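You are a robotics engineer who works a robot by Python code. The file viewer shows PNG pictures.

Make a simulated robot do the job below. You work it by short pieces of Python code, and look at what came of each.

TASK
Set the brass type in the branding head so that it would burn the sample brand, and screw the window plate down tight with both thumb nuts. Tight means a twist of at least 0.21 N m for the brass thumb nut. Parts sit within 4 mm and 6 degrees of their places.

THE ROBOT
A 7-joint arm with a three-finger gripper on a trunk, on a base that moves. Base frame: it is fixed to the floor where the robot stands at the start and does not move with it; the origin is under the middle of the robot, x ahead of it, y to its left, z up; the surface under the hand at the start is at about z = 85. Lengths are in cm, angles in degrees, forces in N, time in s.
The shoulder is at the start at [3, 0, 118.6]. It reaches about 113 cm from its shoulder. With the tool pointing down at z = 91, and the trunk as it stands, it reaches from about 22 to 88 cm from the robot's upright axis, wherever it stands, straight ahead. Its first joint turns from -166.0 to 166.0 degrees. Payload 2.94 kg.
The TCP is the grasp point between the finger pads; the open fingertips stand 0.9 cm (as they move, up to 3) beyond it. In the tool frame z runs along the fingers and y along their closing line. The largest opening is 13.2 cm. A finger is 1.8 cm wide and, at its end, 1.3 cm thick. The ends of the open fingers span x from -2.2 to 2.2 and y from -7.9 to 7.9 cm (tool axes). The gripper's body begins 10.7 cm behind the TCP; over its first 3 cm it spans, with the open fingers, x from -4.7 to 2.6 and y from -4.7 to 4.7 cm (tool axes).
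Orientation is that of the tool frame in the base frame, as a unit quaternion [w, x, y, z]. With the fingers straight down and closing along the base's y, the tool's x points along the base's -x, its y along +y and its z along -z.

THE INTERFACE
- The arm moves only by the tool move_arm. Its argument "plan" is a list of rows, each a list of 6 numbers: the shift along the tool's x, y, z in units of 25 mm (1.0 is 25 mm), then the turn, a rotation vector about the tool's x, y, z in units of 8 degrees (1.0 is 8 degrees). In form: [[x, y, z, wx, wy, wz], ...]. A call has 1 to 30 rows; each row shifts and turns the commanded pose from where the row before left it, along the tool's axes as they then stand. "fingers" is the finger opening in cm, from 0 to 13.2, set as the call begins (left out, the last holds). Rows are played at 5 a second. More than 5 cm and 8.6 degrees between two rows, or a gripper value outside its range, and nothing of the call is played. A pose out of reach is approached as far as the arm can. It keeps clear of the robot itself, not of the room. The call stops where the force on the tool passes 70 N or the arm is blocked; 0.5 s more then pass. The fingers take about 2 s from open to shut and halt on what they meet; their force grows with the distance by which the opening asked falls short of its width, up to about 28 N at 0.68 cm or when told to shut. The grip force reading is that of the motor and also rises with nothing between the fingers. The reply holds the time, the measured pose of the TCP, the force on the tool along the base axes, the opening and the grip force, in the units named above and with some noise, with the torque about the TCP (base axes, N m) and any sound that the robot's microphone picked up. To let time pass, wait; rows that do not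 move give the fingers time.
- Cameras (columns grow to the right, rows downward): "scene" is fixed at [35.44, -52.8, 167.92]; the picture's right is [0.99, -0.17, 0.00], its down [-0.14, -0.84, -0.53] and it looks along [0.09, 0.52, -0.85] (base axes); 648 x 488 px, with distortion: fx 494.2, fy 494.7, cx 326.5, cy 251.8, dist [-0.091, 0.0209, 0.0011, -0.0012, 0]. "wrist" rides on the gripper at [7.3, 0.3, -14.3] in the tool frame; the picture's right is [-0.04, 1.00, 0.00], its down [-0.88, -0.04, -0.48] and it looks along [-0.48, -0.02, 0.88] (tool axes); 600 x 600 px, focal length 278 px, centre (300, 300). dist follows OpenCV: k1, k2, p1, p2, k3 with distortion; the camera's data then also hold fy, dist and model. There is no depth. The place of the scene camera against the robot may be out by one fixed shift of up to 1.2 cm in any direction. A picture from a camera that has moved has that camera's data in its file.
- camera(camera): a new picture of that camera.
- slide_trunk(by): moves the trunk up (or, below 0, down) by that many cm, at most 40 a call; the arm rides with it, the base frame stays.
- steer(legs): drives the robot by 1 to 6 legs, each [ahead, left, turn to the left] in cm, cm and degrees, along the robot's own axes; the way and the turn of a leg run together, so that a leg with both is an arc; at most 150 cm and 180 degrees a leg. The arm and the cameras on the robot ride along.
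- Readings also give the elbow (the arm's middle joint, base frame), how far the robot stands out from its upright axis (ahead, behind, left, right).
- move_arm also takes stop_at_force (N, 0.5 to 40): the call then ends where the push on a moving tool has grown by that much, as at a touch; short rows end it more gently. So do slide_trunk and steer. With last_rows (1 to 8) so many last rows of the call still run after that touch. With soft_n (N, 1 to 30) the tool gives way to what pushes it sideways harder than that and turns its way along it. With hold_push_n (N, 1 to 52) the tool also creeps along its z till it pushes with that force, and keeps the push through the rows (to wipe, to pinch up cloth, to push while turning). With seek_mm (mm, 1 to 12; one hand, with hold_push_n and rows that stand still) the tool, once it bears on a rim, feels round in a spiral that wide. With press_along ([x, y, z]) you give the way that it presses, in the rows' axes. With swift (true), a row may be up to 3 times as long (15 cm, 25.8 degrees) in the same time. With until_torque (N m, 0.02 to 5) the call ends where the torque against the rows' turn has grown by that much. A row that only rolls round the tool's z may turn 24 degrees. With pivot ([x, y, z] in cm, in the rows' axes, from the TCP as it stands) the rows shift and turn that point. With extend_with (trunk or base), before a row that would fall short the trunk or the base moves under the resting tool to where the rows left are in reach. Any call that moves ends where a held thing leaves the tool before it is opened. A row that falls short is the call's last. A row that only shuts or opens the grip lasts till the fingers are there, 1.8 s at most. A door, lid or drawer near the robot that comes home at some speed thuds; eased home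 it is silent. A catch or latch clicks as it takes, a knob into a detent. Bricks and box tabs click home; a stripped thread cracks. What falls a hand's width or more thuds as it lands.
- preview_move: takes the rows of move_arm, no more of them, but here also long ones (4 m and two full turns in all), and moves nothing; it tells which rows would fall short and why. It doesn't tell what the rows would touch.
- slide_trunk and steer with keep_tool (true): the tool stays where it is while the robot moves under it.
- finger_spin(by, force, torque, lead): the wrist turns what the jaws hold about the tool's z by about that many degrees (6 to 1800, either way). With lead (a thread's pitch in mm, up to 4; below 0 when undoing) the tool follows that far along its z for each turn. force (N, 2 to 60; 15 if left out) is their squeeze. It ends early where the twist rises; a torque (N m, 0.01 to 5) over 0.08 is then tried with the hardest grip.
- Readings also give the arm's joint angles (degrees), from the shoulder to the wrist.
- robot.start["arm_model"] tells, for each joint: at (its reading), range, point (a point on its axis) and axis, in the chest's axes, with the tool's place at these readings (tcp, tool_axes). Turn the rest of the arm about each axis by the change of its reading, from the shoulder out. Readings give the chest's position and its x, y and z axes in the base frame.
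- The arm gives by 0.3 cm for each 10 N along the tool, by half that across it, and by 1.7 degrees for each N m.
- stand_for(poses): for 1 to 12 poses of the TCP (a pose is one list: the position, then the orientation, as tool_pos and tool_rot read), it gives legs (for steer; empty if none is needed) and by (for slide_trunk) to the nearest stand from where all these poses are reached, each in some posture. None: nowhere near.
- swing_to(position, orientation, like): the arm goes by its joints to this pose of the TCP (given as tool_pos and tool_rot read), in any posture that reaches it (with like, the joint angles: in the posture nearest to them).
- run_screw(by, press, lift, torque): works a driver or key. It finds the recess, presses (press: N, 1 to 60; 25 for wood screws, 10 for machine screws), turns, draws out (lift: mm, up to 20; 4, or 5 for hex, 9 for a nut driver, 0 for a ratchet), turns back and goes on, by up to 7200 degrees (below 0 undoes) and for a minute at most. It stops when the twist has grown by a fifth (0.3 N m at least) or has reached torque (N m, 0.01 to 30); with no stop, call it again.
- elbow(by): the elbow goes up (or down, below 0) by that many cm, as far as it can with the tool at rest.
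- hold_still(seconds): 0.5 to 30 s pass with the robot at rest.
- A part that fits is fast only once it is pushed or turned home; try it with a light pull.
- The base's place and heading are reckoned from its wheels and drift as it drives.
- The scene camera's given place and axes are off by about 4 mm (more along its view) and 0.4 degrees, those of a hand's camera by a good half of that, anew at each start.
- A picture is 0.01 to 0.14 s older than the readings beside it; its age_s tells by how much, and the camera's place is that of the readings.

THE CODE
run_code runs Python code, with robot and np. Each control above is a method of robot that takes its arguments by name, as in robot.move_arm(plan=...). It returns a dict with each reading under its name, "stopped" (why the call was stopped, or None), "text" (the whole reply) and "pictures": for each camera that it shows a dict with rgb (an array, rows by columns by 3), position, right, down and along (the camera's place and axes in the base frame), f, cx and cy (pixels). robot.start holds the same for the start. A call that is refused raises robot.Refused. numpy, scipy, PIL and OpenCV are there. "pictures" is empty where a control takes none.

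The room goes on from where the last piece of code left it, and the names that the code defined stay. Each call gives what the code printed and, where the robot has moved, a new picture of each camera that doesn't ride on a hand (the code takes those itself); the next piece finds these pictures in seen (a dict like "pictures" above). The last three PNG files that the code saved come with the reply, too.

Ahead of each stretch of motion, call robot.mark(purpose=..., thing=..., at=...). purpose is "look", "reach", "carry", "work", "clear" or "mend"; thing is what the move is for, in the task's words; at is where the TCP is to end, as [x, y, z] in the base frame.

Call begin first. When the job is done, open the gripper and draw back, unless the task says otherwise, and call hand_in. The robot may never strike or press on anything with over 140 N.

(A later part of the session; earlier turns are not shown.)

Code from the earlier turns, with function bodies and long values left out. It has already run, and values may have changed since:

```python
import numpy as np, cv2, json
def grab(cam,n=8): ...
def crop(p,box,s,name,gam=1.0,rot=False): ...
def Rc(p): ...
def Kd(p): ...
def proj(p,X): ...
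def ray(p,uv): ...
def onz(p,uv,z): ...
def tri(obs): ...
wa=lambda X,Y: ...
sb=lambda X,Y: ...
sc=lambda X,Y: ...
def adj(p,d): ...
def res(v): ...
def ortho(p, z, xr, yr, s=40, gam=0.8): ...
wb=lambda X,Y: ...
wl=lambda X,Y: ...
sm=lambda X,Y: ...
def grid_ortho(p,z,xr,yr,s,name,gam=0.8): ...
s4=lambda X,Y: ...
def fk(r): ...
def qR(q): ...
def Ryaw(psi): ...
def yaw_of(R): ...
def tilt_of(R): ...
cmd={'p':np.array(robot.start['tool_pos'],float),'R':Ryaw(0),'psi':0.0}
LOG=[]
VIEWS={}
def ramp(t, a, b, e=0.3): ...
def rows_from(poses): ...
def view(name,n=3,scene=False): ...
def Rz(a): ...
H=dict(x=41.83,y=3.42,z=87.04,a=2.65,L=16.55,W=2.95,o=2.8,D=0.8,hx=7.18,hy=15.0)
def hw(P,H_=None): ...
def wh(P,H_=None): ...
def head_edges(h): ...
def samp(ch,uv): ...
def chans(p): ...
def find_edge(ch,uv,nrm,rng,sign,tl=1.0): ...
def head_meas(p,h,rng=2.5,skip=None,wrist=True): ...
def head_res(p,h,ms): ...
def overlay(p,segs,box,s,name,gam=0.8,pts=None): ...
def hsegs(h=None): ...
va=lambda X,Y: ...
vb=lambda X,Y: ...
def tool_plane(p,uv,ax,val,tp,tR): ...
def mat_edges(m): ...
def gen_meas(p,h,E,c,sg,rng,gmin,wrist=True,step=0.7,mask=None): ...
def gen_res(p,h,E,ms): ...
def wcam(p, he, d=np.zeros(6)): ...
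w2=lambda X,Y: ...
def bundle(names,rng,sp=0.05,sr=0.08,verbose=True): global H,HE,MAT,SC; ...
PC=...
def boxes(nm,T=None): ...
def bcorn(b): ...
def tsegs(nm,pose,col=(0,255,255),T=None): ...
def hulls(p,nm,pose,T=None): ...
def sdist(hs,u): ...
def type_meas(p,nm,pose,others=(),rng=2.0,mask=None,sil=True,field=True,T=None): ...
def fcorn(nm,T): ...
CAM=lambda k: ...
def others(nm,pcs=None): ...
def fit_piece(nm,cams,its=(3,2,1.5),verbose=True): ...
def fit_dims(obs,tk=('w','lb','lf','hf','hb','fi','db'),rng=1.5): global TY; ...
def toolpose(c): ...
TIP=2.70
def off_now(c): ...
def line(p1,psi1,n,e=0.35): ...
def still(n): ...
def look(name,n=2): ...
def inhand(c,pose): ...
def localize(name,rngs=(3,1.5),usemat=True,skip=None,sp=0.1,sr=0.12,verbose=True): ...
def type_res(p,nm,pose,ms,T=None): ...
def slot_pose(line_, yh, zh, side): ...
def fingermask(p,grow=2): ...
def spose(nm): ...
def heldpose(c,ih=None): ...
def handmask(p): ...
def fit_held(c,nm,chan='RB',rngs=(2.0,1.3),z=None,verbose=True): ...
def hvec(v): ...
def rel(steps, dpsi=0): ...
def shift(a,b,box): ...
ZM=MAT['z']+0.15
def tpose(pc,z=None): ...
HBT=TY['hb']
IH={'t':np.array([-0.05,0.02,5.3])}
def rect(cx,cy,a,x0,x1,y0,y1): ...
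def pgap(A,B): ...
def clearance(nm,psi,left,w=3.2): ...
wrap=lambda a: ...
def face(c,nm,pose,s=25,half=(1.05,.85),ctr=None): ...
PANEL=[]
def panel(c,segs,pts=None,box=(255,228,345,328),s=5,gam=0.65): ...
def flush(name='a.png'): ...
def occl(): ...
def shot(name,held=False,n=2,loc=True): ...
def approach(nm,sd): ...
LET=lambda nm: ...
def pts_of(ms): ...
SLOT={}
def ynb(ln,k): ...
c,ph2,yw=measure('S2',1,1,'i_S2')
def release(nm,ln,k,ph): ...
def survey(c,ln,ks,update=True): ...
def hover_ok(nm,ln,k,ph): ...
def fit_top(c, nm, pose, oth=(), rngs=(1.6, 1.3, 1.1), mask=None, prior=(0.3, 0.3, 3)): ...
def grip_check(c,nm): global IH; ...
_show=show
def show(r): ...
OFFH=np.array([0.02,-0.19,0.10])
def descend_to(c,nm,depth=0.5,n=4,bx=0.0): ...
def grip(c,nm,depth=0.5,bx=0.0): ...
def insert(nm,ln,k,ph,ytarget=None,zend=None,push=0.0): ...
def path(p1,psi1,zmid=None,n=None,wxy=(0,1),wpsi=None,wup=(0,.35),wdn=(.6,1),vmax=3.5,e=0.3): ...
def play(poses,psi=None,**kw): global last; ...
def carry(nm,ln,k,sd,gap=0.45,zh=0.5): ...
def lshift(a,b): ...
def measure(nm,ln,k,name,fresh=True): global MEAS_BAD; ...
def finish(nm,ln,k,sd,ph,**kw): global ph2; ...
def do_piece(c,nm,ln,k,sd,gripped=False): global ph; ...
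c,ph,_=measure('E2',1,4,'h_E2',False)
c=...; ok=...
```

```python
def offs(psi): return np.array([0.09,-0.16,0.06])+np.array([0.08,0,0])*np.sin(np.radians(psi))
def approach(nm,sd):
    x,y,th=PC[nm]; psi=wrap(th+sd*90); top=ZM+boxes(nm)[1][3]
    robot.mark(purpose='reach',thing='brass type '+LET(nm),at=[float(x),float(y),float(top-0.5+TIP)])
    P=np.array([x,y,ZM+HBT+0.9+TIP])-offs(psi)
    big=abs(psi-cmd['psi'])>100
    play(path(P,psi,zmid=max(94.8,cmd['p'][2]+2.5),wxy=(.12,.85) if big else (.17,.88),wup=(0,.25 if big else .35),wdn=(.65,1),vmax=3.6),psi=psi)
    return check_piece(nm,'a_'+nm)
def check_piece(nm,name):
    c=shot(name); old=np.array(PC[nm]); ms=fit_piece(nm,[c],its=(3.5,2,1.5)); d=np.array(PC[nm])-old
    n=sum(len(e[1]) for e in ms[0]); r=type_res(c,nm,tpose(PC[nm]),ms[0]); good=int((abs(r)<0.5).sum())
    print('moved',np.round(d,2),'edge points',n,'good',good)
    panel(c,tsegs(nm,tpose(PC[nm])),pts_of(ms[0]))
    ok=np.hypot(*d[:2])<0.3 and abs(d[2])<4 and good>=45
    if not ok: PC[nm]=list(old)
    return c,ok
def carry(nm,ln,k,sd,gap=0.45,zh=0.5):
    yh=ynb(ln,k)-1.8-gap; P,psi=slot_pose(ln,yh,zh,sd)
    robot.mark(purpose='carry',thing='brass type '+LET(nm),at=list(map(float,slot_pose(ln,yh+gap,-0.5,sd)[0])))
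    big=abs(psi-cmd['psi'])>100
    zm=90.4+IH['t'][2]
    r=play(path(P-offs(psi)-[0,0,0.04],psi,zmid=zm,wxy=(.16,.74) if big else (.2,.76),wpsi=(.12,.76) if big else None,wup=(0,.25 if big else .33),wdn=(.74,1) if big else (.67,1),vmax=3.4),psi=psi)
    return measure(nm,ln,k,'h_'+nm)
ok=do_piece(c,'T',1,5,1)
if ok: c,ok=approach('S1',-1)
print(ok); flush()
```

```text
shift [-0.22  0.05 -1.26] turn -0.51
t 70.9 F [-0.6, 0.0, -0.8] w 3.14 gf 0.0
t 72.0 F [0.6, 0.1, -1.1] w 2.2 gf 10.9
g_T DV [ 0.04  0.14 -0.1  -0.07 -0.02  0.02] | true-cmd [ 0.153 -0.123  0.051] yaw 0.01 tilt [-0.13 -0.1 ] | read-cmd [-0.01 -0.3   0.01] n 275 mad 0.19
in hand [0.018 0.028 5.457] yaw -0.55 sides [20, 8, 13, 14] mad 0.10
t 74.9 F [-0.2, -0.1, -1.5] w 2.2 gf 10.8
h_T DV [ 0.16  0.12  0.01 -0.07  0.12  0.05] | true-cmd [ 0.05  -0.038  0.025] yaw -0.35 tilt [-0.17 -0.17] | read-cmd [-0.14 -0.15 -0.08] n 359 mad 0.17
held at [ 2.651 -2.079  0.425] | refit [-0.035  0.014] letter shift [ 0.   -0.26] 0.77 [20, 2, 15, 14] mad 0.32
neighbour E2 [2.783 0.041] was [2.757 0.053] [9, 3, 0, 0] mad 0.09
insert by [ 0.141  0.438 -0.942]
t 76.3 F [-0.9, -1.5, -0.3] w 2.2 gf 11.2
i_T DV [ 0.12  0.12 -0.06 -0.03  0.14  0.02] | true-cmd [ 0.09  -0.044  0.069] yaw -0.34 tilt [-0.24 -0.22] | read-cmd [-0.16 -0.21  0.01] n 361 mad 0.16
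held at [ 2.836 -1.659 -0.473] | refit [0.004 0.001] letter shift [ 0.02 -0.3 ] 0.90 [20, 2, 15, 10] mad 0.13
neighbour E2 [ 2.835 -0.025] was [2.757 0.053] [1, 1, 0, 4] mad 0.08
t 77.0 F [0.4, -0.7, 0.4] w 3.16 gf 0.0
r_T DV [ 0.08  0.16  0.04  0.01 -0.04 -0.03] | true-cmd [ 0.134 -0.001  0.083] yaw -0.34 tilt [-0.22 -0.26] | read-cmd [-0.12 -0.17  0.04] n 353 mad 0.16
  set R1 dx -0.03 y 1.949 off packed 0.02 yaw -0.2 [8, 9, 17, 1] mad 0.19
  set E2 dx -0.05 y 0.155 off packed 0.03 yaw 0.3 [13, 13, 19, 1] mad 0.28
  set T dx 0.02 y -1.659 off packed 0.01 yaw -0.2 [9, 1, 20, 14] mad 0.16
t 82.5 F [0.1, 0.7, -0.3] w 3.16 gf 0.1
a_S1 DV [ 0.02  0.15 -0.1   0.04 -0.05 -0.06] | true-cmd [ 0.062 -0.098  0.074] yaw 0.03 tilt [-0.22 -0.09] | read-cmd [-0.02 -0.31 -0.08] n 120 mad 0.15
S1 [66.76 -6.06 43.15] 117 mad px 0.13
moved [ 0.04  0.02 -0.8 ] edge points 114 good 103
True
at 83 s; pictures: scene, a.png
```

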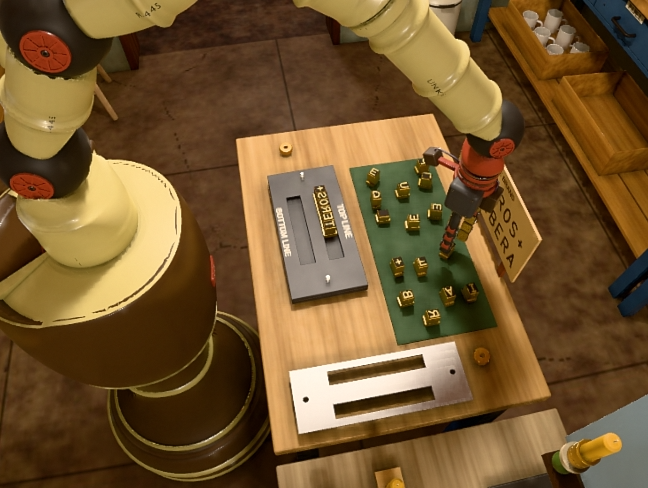

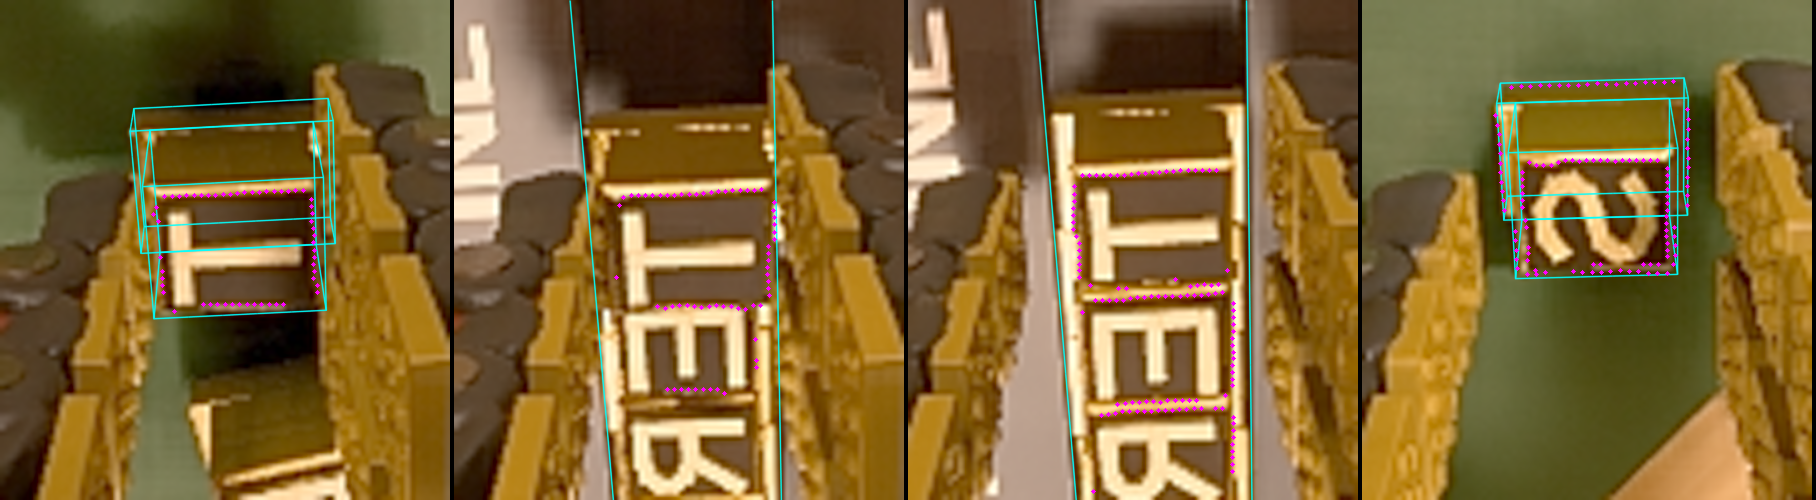

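```python
def do_piece(c,nm,ln,k,sd,gripped=False):
    global ph
    if not gripped and not grip(c,nm,0.54,bx=0.06 if sd<0 else -0.07): print('GRIP?'); return False
    c,ph,yw=carry(nm,ln,k,sd)
    if not hover_ok(nm,ln,k,ph) or MEAS_BAD: print('HOVER?'); return False
    return finish(nm,ln,k,sd,ph)
ok=do_piece(c,'S1',1,6,-1)
if ok: c,ok=approach('E3',-1)
print(ok); flush()
```

```text
shift [ 0.04 -0.09 -1.45] turn -0.84
t 83.8 F [0.5, 0.0, -0.5] w 3.16 gf 0.1
t 84.5 F [0.4, 0.8, 0.3] w 2.19 gf 8.9
g_S1 DV [ 0.06  0.18 -0.15 -0.   -0.01  0.05] | true-cmd [ 0.02  -0.154  0.04 ] yaw -0.13 tilt [ 0.13 -0.22] | read-cmd [-0.14 -0.35 -0.01] n 112 mad 0.17
in hand [0.082 0.039 5.292] yaw 0.18 sides [19, 10, 11, 12] mad 0.20
t 88.2 F [0.4, 1.1, -1.9] w 2.19 gf 11.2
h_S1 DV [ 0.09 -0.03 -0.06  0.04 -0.06  0.08] | true-cmd [ 0.041 -0.116  0.035] yaw 0.01 tilt [-0.23  0.13] | read-cmd [ 0.06 -0.17 -0.09] n 338 mad 0.16
held at [ 2.8   -3.85   0.435] | refit [-0.014  0.014] letter shift [0.08 0.06] 0.80 [19, 12, 11, 7] mad 0.17
neighbour T [ 2.739 -1.701] was [ 2.809 -1.659] [20, 8, 0, 3] mad 0.13
insert by [-0.008  0.348 -0.787]
t 89.5 F [0.0, -0.5, -1.1] w 2.19 gf 10.9
i_S1 DV [ 0.    0.07 -0.01  0.02 -0.04  0.  ] | true-cmd [ 0.079 -0.195  0.02 ] yaw -0.03 tilt [-0.22  0.08] | read-cmd [-0.03 -0.24 -0.08] n 334 mad 0.15
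held at [ 2.828 -3.587 -0.367] | refit [-0.013  0.014] letter shift [0.07 0.04] 0.79 [19, 13, 11, 7] mad 0.19
neighbour T [ 2.823 -1.702] was [ 2.809 -1.659] [21, 4, 0, 5] mad 0.10
t 90.5 F [0.4, 0.1, 0.1] w 3.15 gf 0.0
r_S1 DV [ 0.    0.07 -0.01  0.02 -0.06 -0.  ] | true-cmd [ 0.071 -0.193  0.004] yaw -0.02 tilt [-0.26  0.05] | read-cmd [-0.04 -0.24 -0.09] n 342 mad 0.15
  set E2 dx -0.07 y 0.113 off packed -0.02 yaw -0.2 [22, 15, 3, 0] mad 0.12
  set T dx 0.05 y -1.691 off packed -0.02 yaw -1.4 [21, 3, 18, 12] mad 0.14
  set S1 dx -0.01 y -3.566 off packed -0.09 yaw 0.4 [19, 9, 10, 7] mad 0.11
t 92.8 F [-0.1, 0.2, -0.6] w 3.15 gf 0.0
a_E3 DV [ 0.03 -0.   -0.02 -0.02 -0.02  0.04] | true-cmd [-0.026 -0.154  0.102] yaw 0.08 tilt [-0.26 -0.1 ] | read-cmd [-0.06 -0.25 -0.04] n 326 mad 0.16
E3 [61.66  1.25 -7.9 ] 91 mad px 0.19
moved [-0.01  0.01 -1.25] edge points 88 good 76
True
at 93 s; pictures: scene, a.png
```

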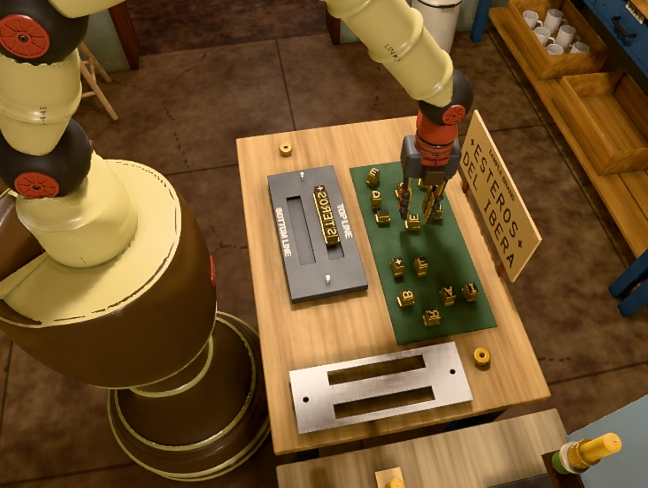

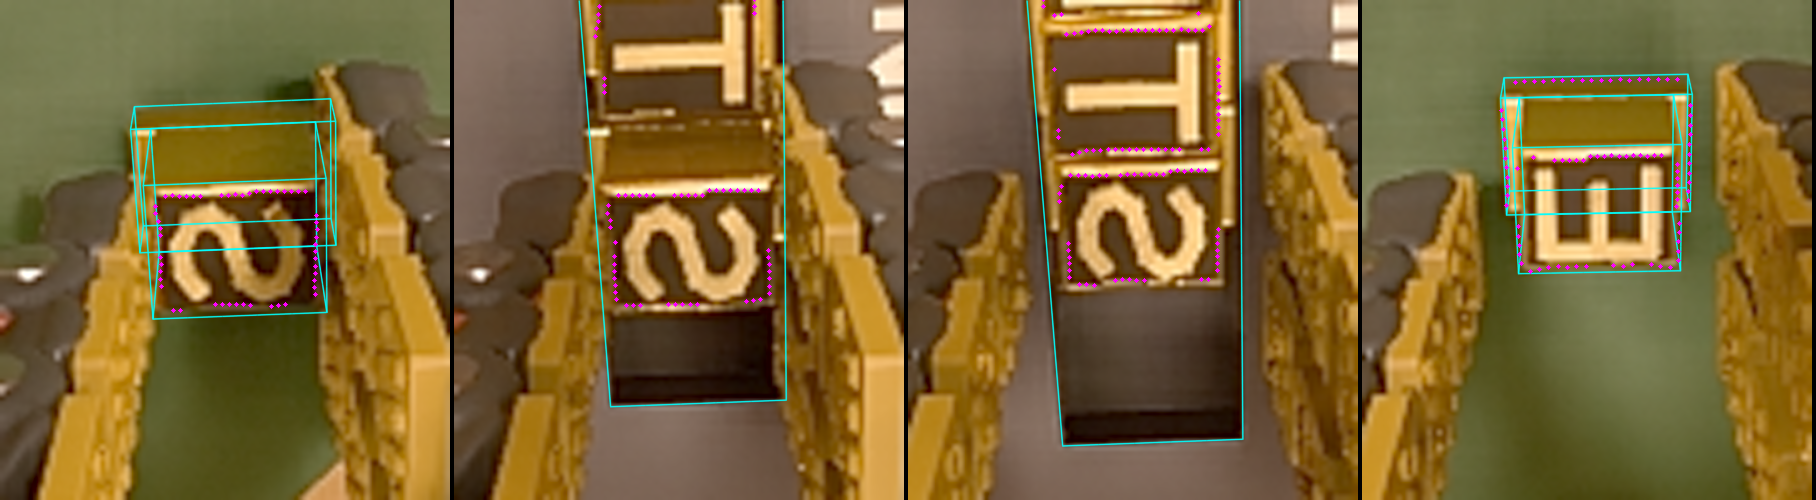

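```python
def finish(nm,ln,k,sd,ph,**kw):
    global ph2
    kw.setdefault('push',0.09)
    c,ph2,ok=insert(nm,ln,k,ph,**kw)
    if not ok: print('INSERT?'); return False
    PANEL.pop(-1)
    c,ok=release(nm,ln,k,ph2)
    if not ok: print('SEAT?')
    return ok
ok=do_piece(c,'E3',1,7,-1)
if ok: c,ok=approach('+2',1)
print(ok); flush()
```

```text
shift [ 0.01 -0.05 -1.48] turn -1.33
t 93.9 F [-0.4, 0.2, 0.4] w 3.15 gf 0.1
t 95.3 F [-0.4, -0.1, -0.2] w 2.21 gf 11.3
g_E3 DV [ 0.1  -0.04 -0.08  0.04 -0.    0.06] | true-cmd [ 0.057 -0.099  0.008] yaw -0.19 tilt [-0.22 -0.09] | read-cmd [-0.03 -0.16 -0.11] n 283 mad 0.17
in hand [-0.019  0.028  5.233] yaw -0.26 sides [21, 8, 1, 8] mad 0.11
t 98.3 F [0.4, 0.0, -1.8] w 2.21 gf 10.7
h_E3 DV [ 0.1   0.07 -0.12 -0.03 -0.01 -0.01] | true-cmd [ 0.078 -0.19   0.054] yaw -0.22 tilt [-0.47 -0.17] | read-cmd [ 0.09 -0.25 -0.07] n 338 mad 0.16
held at [ 2.816 -5.863  0.454] | refit [0.003 0.001] letter shift [0.03 0.07] 0.97 [21, 11, 2, 12] mad 0.16
neighbour S1 [ 2.77  -3.566] was [ 2.785 -3.566] [20, 12, 0, 10] mad 0.16
insert by [-0.024  0.651 -0.747]
t 99.7 F [-0.7, -1.0, -1.1] w 2.21 gf 10.7
i_E3 DV [ 0.02 -0.04  0.02 -0.09  0.04  0.02] | true-cmd [ 0.061 -0.261  0.077] yaw -0.25 tilt [-0.46 -0.27] | read-cmd [-0.07 -0.27  0.03] n 323 mad 0.18
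held at [ 2.771 -5.291 -0.27 ] | refit [0.003 0.001] letter shift [0.06 0.08] 0.97 [21, 11, 2, 12] mad 0.18
neighbour S1 [ 2.795 -3.466] was [ 2.785 -3.566] [20, 6, 0, 3] mad 0.22
t 100.6 F [0.0, -0.2, 0.1] w 3.17 gf 0.0
r_E3 DV [ 0.06  0.03 -0.11  0.05 -0.07 -0.04] | true-cmd [ 0.061 -0.189  0.106] yaw -0.21 tilt [ 0.03 -0.13] | read-cmd [-0.04 -0.22  0.1 ] n 329 mad 0.15
  set T dx -0.05 y -1.668 off packed 0.00 yaw -0.5 [22, 9, 18, 5] mad 0.18
  set S1 dx -0.04 y -3.481 off packed -0.01 yaw -2.4 [19, 15, 11, 4] mad 0.11
  set E3 dx 0.01 y -5.284 off packed -0.01 yaw -0.6 [18, 6, 1, 2] mad 0.12
t 104.8 F [-0.2, -0.3, -0.8] w 3.17 gf 0.1
a_+2 DV [ 0.15  0.09 -0.01 -0.19  0.04 -0.04] | true-cmd [ 0.022 -0.143  0.11 ] yaw -0.17 tilt [-0.25 -0.14] | read-cmd [-0.14 -0.32 -0.  ] n 225 mad 0.18
+2 [ 56.13  -8.12 -83.42] 128 mad px 0.19
moved [-0.01  0.08 -0.25] edge points 125 good 122
True
at 105 s; pictures: scene, a.png
```

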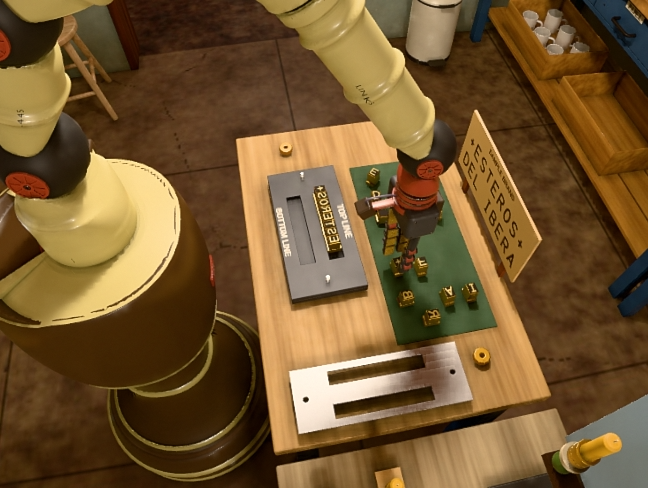

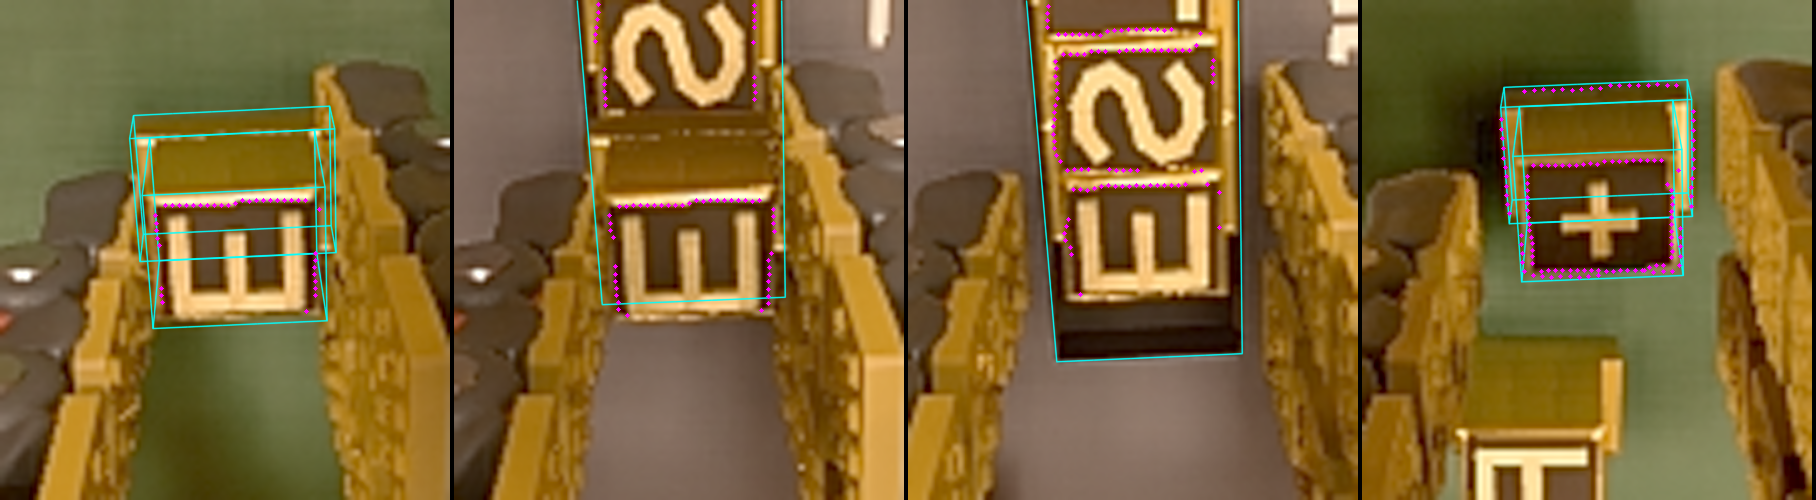

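```python
ok=grip(c,'+2',0.54,bx=-0.07)
if ok: c,ph,yw=carry('+2',1,8,1,gap=0.35,zh=0.55); print(hover_ok('+2',1,8,ph),MEAS_BAD)
flush()
```

```text
shift [ 0.01  0.04 -1.49] turn -0.08
t 106.7 F [-0.5, 0.5, 0.8] w 3.17 gf 0.1
t 108.2 F [0.7, 0.2, 1.4] w 2.22 gf 11.1
g_+2 DV [ 0.07  0.09 -0.01 -0.2   0.12 -0.06] | true-cmd [ 0.097 -0.075  0.116] yaw -0.10 tilt [-0.06 -0.15] | read-cmd [-0.04 -0.21  0.08] n 211 mad 0.18
in hand [0.036 0.01  5.333] yaw 0.10 sides [20, 9, 20, 14] mad 0.14
t 112.8 F [1.2, 0.0, -1.0] w 2.22 gf 11.3
h_+2 DV [ 0.21  0.09  0.04 -0.13  0.05 -0.06] | true-cmd [ 0.12  -0.029  0.09 ] yaw -0.18 tilt [-0.19 -0.28] | read-cmd [-0.01 -0.25 -0.05] n 203 mad 0.15
held at [ 2.73  -7.329  0.54 ] | refit [ 0.001 -0.011] letter shift [-0.22 -0.29] 0.87 [20, 7, 20, 7] mad 0.25
neighbour E3 [ 2.728 -5.168] was [ 2.801 -5.284] [11, 9, 0, 0] mad 0.06
True False
at 113 s; pictures: scene, a.png
```

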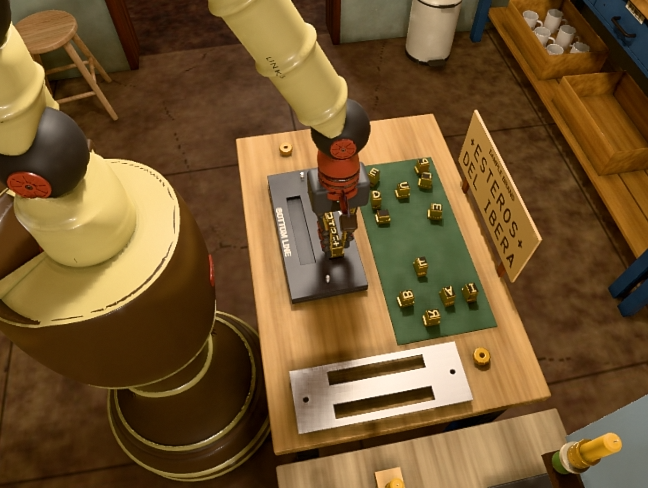

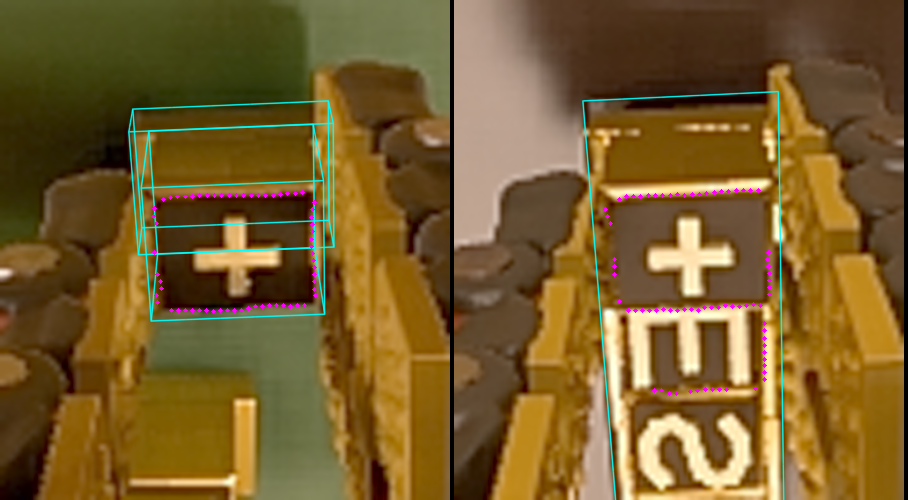

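```python
def insert(nm,ln,k,ph,ytarget=None,zend=None,push=0.0):
    yt=(H['L']/2-0.9-1.8*k-0.03+push) if ytarget is None else ytarget
    ze=(-H['D']+IH['depth']+0.11) if zend is None else zend
    dx=ln*H['o']-ph[0]; dy=yt-ph[1]; dz=ze-ph[2]
    if k==8: steps=[[dx*.5,dy*.4,dz*.06],[dx,dy*.85,dz*.17],[dx,dy,dz*.33],[dx,dy,dz*.58],[dx,dy,dz*.85],[dx,dy,dz]]
    else: steps=[[dx*.7,dy*.08,dz*.18],[dx,dy*.25,dz*.48],[dx,dy*.5,dz*.78],[dx,dy*.82,dz*.94],[dx,dy,dz]]
    print('insert by',np.round([dx,dy,dz],3))
    r=play(rel(steps),stop_at_force=5.0)
    c,ph2,yw=measure(nm,ln,k,'i_'+nm)
    ok=r['stopped'] is None and abs(ph2[2]-ze)<0.15 and abs(ph2[1]-yt)<0.22 and abs(ph2[0]-ln*H['o'])<0.12 and not MEAS_BAD
    return c,ph2,ok
ok=finish('+2',1,8,1,ph,push=0.04)
if ok: c,ok=approach('A',1)
print(ok); flush()
sv=grab('scene',3); crop(sv,(285,170,375,275),8,'b.png',0.8)
```

```text
insert by [ 0.062  0.268 -0.933]
t 114.3 F [0.3, -0.2, -1.1] w 2.22 gf 10.9
i_+2 DV [ 0.24  0.07 -0.14 -0.1   0.08  0.06] | true-cmd [ 0.167 -0.051  0.078] yaw -0.14 tilt [-0.23 -0.19] | read-cmd [-0.04 -0.2  -0.02] n 224 mad 0.15
held at [ 2.832 -7.082 -0.405] | refit [-0.011 -0.027] letter shift [-0.19 -0.04] 0.90 [20, 8, 18, 13] mad 0.11
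neighbour E3 [ 2.875 -5.153] was [ 2.801 -5.284] [12, 2, 0, 11] mad 0.11
t 115.3 F [-0.2, -0.7, 0.6] w 3.15 gf 0.0
r_+2 DV [ 0.08  0.09 -0.01 -0.02 -0.    0.03] | true-cmd [ 0.138 -0.009  0.067] yaw -0.13 tilt [-0.24 -0.24] | read-cmd [-0.07 -0.15 -0.03] n 221 mad 0.15
  set S1 dx -0.03 y -3.432 off packed 0.04 yaw 1.6 [8, 11, 18, 5] mad 0.19
  set E3 dx -0.06 y -5.213 off packed 0.06 yaw 1.6 [13, 13, 19, 1] mad 0.30
  set +2 dx -0.03 y -7.044 off packed 0.03 yaw -0.5 [6, 14, 20, 5] mad 0.13
t 119.2 F [0.1, -0.1, 0.2] w 3.15 gf 0.1
a_A DV [ 0.08  0.03 -0.1   0.04 -0.04  0.02] | true-cmd [ 0.04  -0.091  0.086] yaw 0.15 tilt [-0.12  0.15] | read-cmd [-0.21 -0.21  0.02] n 93 mad 0.28
A [ 63.84 -15.8  -83.5 ] 122 mad px 0.20
moved [-0.05 -0.04  0.59] edge points 119 good 114
True
at 119 s; pictures: scene, a.png, b.png
```

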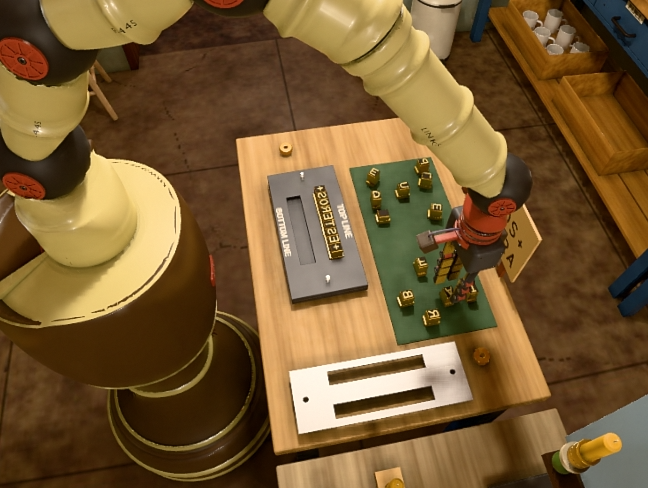

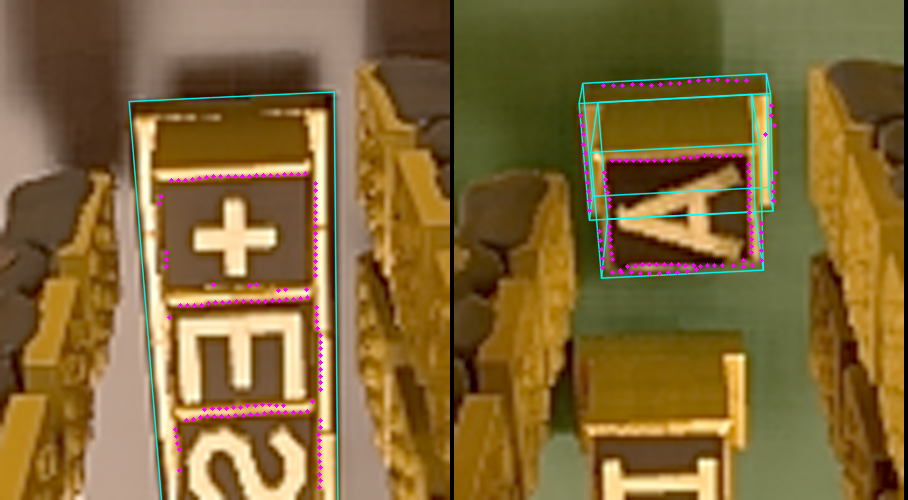

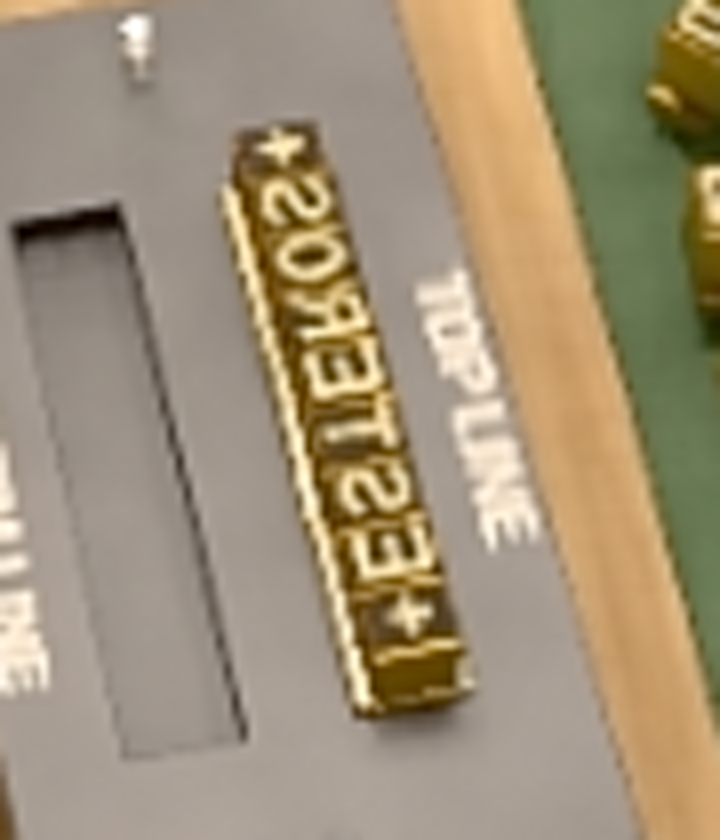

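```python
def offs(psi): return np.array([0.08,-0.12,0.07])+np.array([0.05,0.05,0])*np.sin(np.radians(psi))
ok=grip(c,'A',0.6,bx=-0.03)
if ok:
    c,ph,yw=carry('A',-1,0,1,gap=0.35); ok=hover_ok('A',-1,0,ph) and not MEAS_BAD
if ok: ok=finish('A',-1,0,1,ph,zend=-H['D']+0.02,push=0.0)
if ok: c,ok=approach('R2',1)
print(ok); flush()
```

```text
shift [-0.01 -0.14 -1.53] turn 0.44
t 120.5 F [-0.4, 0.4, 0.0] w 3.15 gf 0.1
t 121.9 F [0.0, 0.9, 2.6] w 2.18 gf 10.9
g_A DV [ 0.05  0.11  0.01 -0.   -0.04  0.05] | true-cmd [ 0.078 -0.171  0.102] yaw 0.28 tilt [-0.14  0.21] | read-cmd [-0.   -0.29  0.02] n 61 mad 0.34
in hand [0.038 0.032 5.282] yaw 0.84 sides [21, 13, 20, 14] mad 0.19
t 127.8 F [-0.3, 0.5, -0.7] w 2.18 gf 10.7
h_A DV [ 0.19  0.04 -0.08 -0.08 -0.09  0.03] | true-cmd [ 0.083 -0.08   0.053] yaw -0.17 tilt [-0.03 -0.12] | read-cmd [-0.01 -0.09 -0.1 ] n 199 mad 0.19
held at [-2.844  6.953  0.443] | refit [-0.002 -0.026] letter shift [-0.12 -0.15] 0.88 [21, 10, 15, 11] mad 0.21
insert by [ 0.052  0.346 -1.459]
t 129.0 pos [38.79, 10.08, 92.2] err [ 0.07 -0.53  0.68] yaw 92.75 tilt [-0.08 -0.08] F [-1.9, 0.3, -1.0] T [-0.04, 0.08, 0.0] w 2.18 gf 10.6 stop stopped in row 4: the force on the tool changed by as much as was asked; the commanded pose now lies on the row's line, as far along as the tool got
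    ["joints allow a turn about the tool's z of: [250.0, -90.0]", "stopped in row 4: the force on the tool changed by as much as was asked; the commanded pose now lies on the row's line, as far along as the tool got"]
i_A DV [ 0.2  -0.01 -0.04 -0.08 -0.06 -0.03] | true-cmd [ 0.147 -0.412  0.825] yaw -0.19 tilt [-0.12 -0.1 ] | read-cmd [ 0.07 -0.53  0.68] n 243 mad 0.20
held at [-2.755  6.966 -0.244] | refit [-0.009 -0.021] letter shift [-0.03 -0.08] 0.88 [21, 10, 15, 11] mad 0.22
INSERT?
False
at 129 s; pictures: scene, a.png
```

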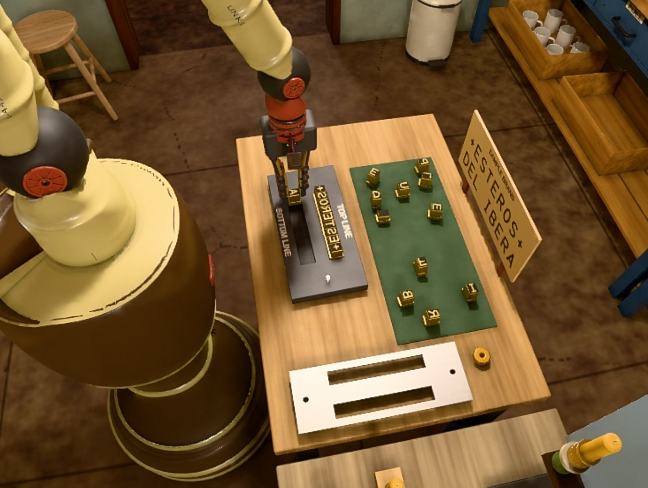

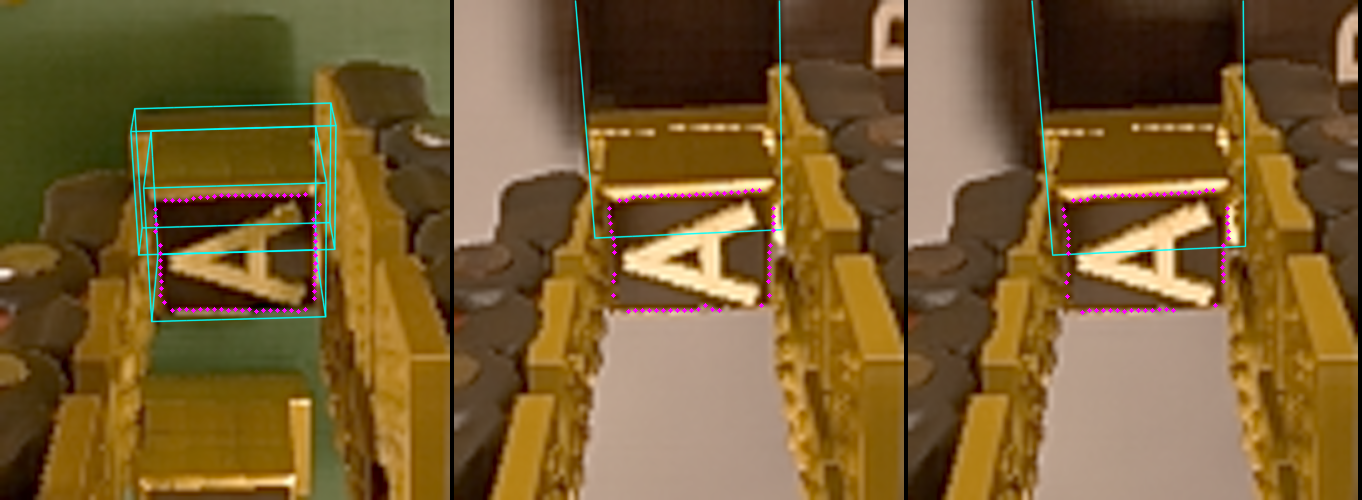

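```python
PANEL.clear()
for k in('h_A','i_A'):
    c=CAM(k); panel(c,[s for s,kk in zip(hsegs(),head_edges(H)) if not kk.endswith('f')],box=(270,225,335,300),s=11,gam=0.55)
flush(); c=CAM('i_A')
hm=head_meas(c,H,1.5); print([(e[0],len(x),round(float(np.median(x)),2)) for e,x in zip(hm,head_res(c,H,hm))])
overlay(c,[],(130,0,470,340),3,'b.png',0.6,pts=np.vstack([e[2] for e in hm]))
sv=grab('scene',4); crop(sv,(268,160,328,220),12,'c.png',0.7)
```

```text
[('B+x', 35, -0.25), ('B-x', 35, -0.05), ('O+x', 63, -0.1), ('O-x', 37, -0.2), ('O+y', 16, 0.1)]
at 129 s; pictures: a.png, b.png, c.png
```

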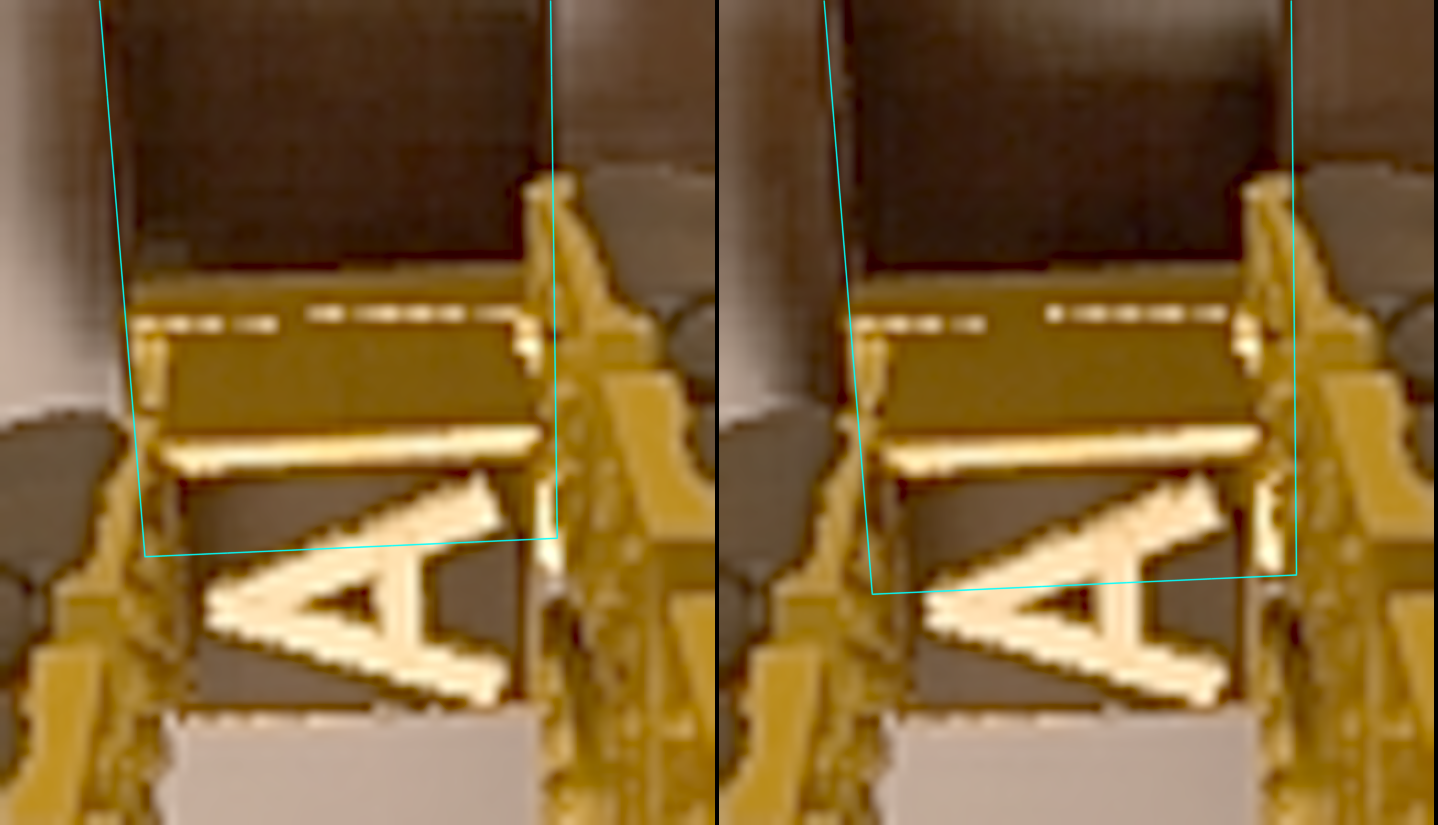

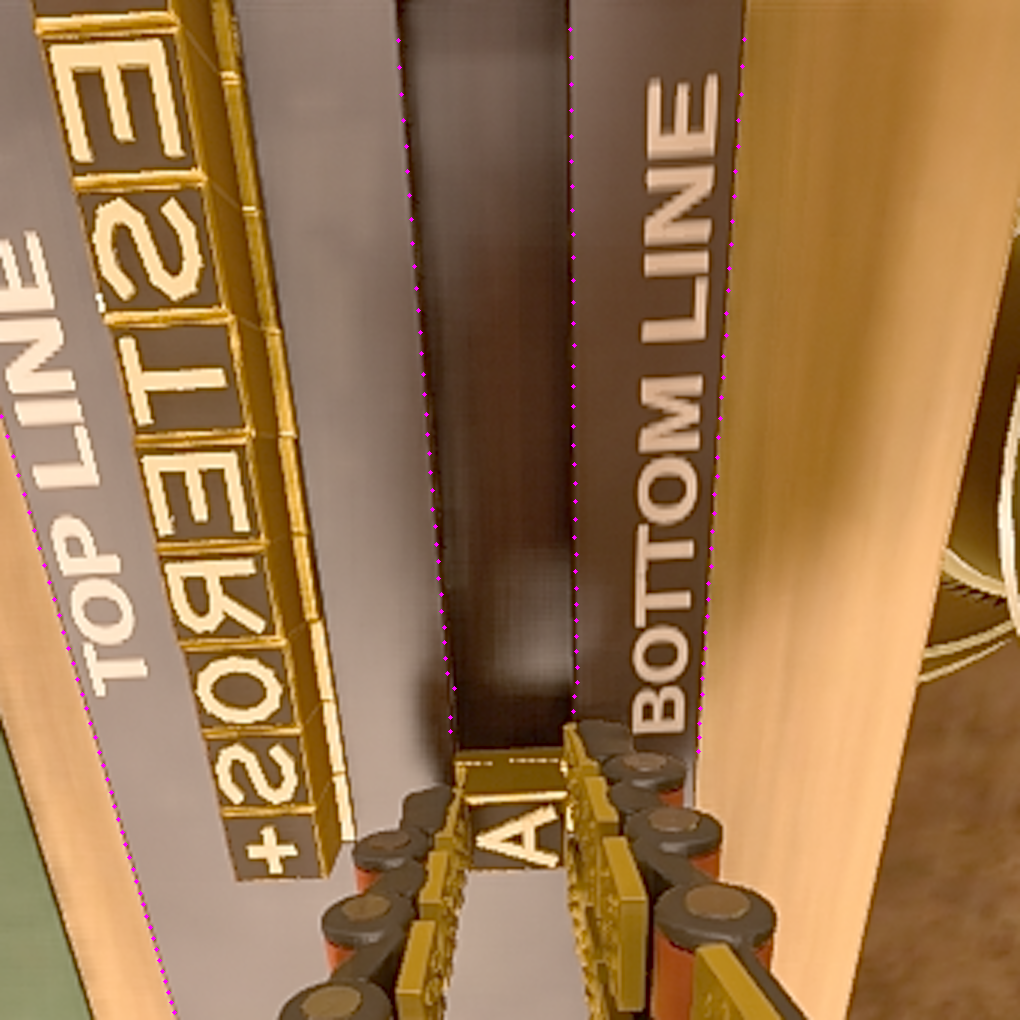

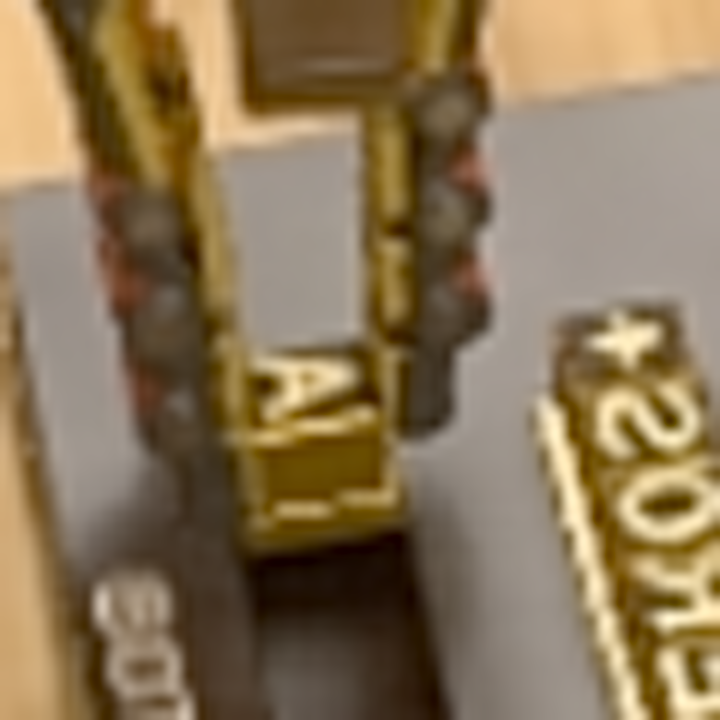

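```python
cmd['p']=VIEWS['h_A']['cmd']['p']+hvec([0.052,0.087,-0.69])
steps=[[-.05,.02,0.0],[-.07,.05,-.1],[-.07,.1,-.25],[-.07,.18,-.42],[-.07,.26,-.58],[-.07,.32,-.70],[-.07,.36,-.76]]
r=play(rel(steps),stop_at_force=4.0); _show(r)
PANEL.clear(); c,ph2,_=measure('A',-1,0,'i2_A'); flush()
```

```text
t 131.4 F [1.4, 0.6, -0.3] w 2.18 gf 11.2
t 131.4 pos [38.6, 10.42, 91.47] err [-0.04 -0.29 -0.06] yaw 92.75 tilt [ 0.08 -0.08] F [1.4, 0.6, -0.3] T [0.03, -0.05, -0.02] w 2.18 gf 11.2 stop None
    ["joints allow a turn about the tool's z of: [250.0, -90.0]"]
i2_A DV [ 0.15 -0.   -0.03 -0.08 -0.09 -0.02] | true-cmd [ 0.094 -0.2    0.066] yaw -0.18 tilt [ 0.06 -0.11] | read-cmd [-0.04 -0.29 -0.06] n 241 mad 0.23
held at [-2.848  7.281 -0.993] | refit [ 0.003 -0.02 ] letter shift [-0.03 -0.07] 0.89 [21, 11, 15, 8] mad 0.19
at 131 s; pictures: scene, a.png
```

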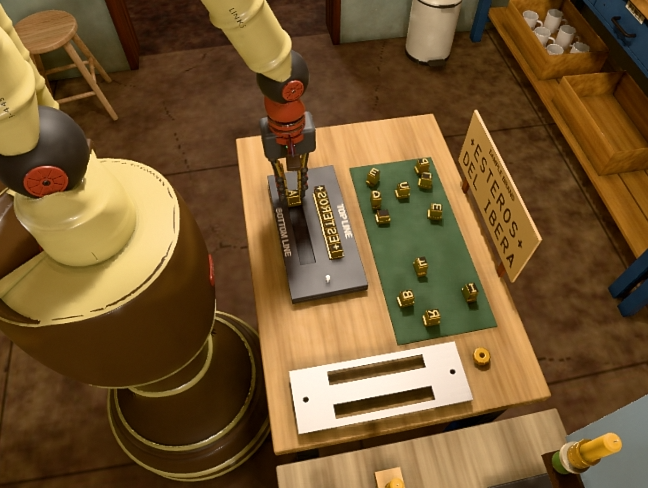

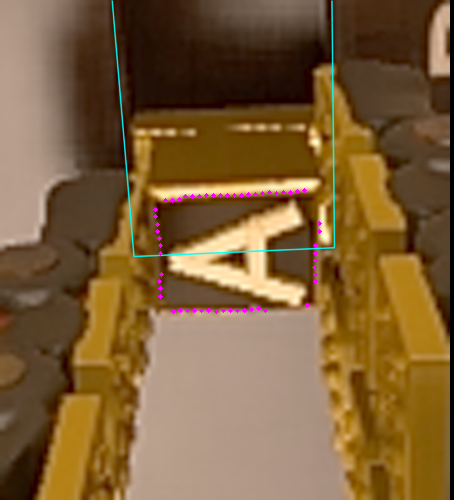

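```python
c,ok=release('A',-1,0,ph2)
if ok: c,ok=approach('R2',1)
print(ok); flush()
```

```text
t 132.4 F [-0.2, -0.2, 0.2] w 3.16 gf 0.1
r_A DV [ 0.12 -0.01 -0.02 -0.07 -0.13 -0.02] | true-cmd [ 0.112 -0.251  0.048] yaw -0.19 tilt [ 0.07 -0.15] | read-cmd [-0.01 -0.34 -0.08] n 243 mad 0.21
  set A dx -0.06 y 7.168 off packed -0.16 yaw 0.1 [15, 7, 21, 4] mad 0.17
t 137.4 F [0.0, -0.5, 0.1] w 3.16 gf 0.0
a_R2 DV [ 0.15 -0.05 -0.01  0.06 -0.04 -0.08] | true-cmd [ 0.121 -0.17   0.093] yaw 0.01 tilt [-0.12  0.24] | read-cmd [-0.08 -0.38 -0.04] n 200 mad 0.19
R2 [ 5.976e+01 -1.954e+01  3.000e-02] 118 mad px 0.23
moved [-0.02 -0.    0.84] edge points 115 good 88
True
at 137 s; pictures: scene, a.png
```

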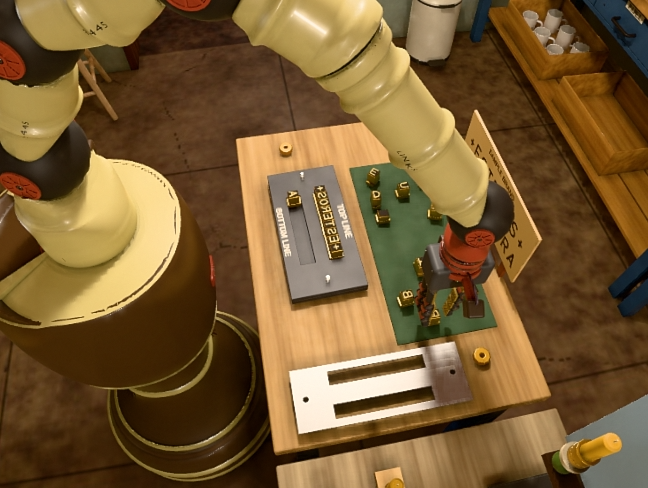

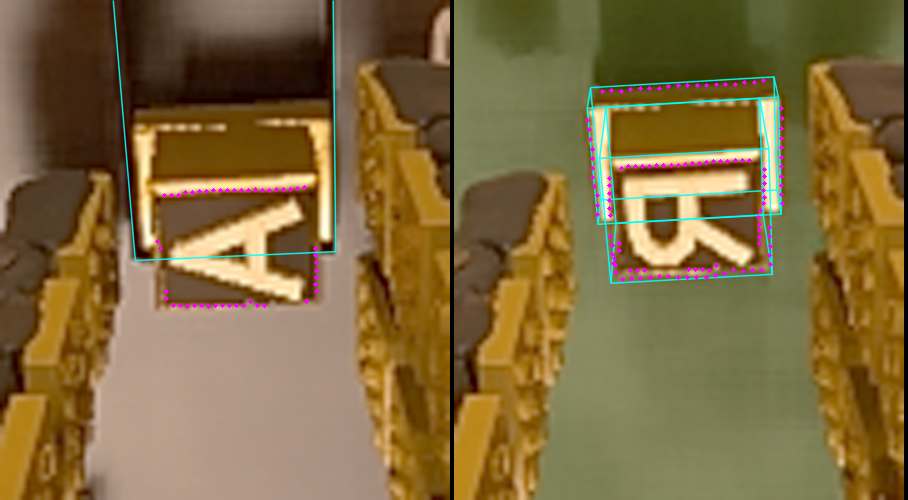

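```python
def insert(nm,ln,k,ph,ytarget=None,zend=None,push=0.0):
    yt=(H['L']/2-0.9-1.8*k-0.03+push) if ytarget is None else ytarget
    ze=(-H['D']+IH['depth']+0.11) if zend is None else zend
    dx=(ln*H['o']-0.012-ph[0])*0.88; dy=yt-ph[1]; dz=ze-ph[2]
    if k==8: steps=[[dx*.6,dy*.4,dz*.06],[dx,dy*.85,dz*.17],[dx,dy,dz*.33],[dx,dy,dz*.58],[dx,dy,dz*.85],[dx,dy,dz]]
    else: steps=[[dx*.8,dy*.07,dz*.15],[dx,dy*.2,dz*.38],[dx,dy*.38,dz*.62],[dx,dy*.62,dz*.83],[dx,dy*.86,dz*.96],[dx,dy,dz]]
    print('insert by',np.round([dx,dy,dz],3))
    r=play(rel(steps),stop_at_force=6.0)
    c,ph2,yw=measure(nm,ln,k,'i_'+nm)
    ok=r['stopped'] is None and abs(ph2[2]-ze)<0.15 and abs(ph2[1]-yt)<0.22 and abs(ph2[0]-ln*H['o'])<0.12 and not MEAS_BAD
    return c,ph2,ok
ok=do_piece(c,'R2',-1,1,1)
if ok: c,ok=approach('E1',-1)
print(ok); flush()
```

```text
shift [ 0.02  0.02 -1.46] turn 0.83
t 138.7 F [0.0, 0.5, -0.1] w 3.16 gf 0.0
t 139.4 F [-0.7, -0.1, 0.4] w 2.19 gf 9.0
g_R2 DV [ 0.25  0.13  0.01  0.11  0.11 -0.04] | true-cmd [ 0.206 -0.121 -0.026] yaw 0.02 tilt [-0.06  0.33] | read-cmd [-0.04 -0.3  -0.11] n 173 mad 0.23
in hand [-0.013  0.026  5.207] yaw 0.12 sides [21, 6, 11, 9] mad 0.10
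t 145.4 F [1.0, 0.0, -1.0] w 2.19 gf 10.5
h_R2 DV [ 0.12  0.18 -0.01 -0.02 -0.07 -0.1 ] | true-cmd [ 0.127 -0.229  0.011] yaw 0.13 tilt [-0.22 -0.11] | read-cmd [-0.06 -0.35 -0.03] n 269 mad 0.21
held at [-2.827  4.75   0.401] | refit [-0.014 -0.004] letter shift [-0.02  0.08] 0.99 [21, 7, 10, 13] mad 0.20
neighbour A [-2.834  7.213] was [-2.848  7.168] [13, 10, 0, 10] mad 0.09
insert by [ 0.02   0.839 -0.668]
t 147.0 F [-0.2, -0.6, -1.4] w 2.19 gf 10.9
i_R2 DV [ 0.15 -0.07 -0.09 -0.06 -0.02 -0.  ] | true-cmd [ 0.167 -0.275  0.175] yaw 0.11 tilt [-0.18 -0.19] | read-cmd [ 0.1  -0.36  0.08] n 270 mad 0.23
held at [-2.766  5.532 -0.103] | refit [-0.009 -0.006] letter shift [-0.02  0.03] 0.99 [21, 6, 10, 14] mad 0.14
neighbour A [-2.835  7.095] was [-2.848  7.168] [4, 6, 0, 5] mad 0.18
INSERT?
False
at 147 s; pictures: scene, a.png
```

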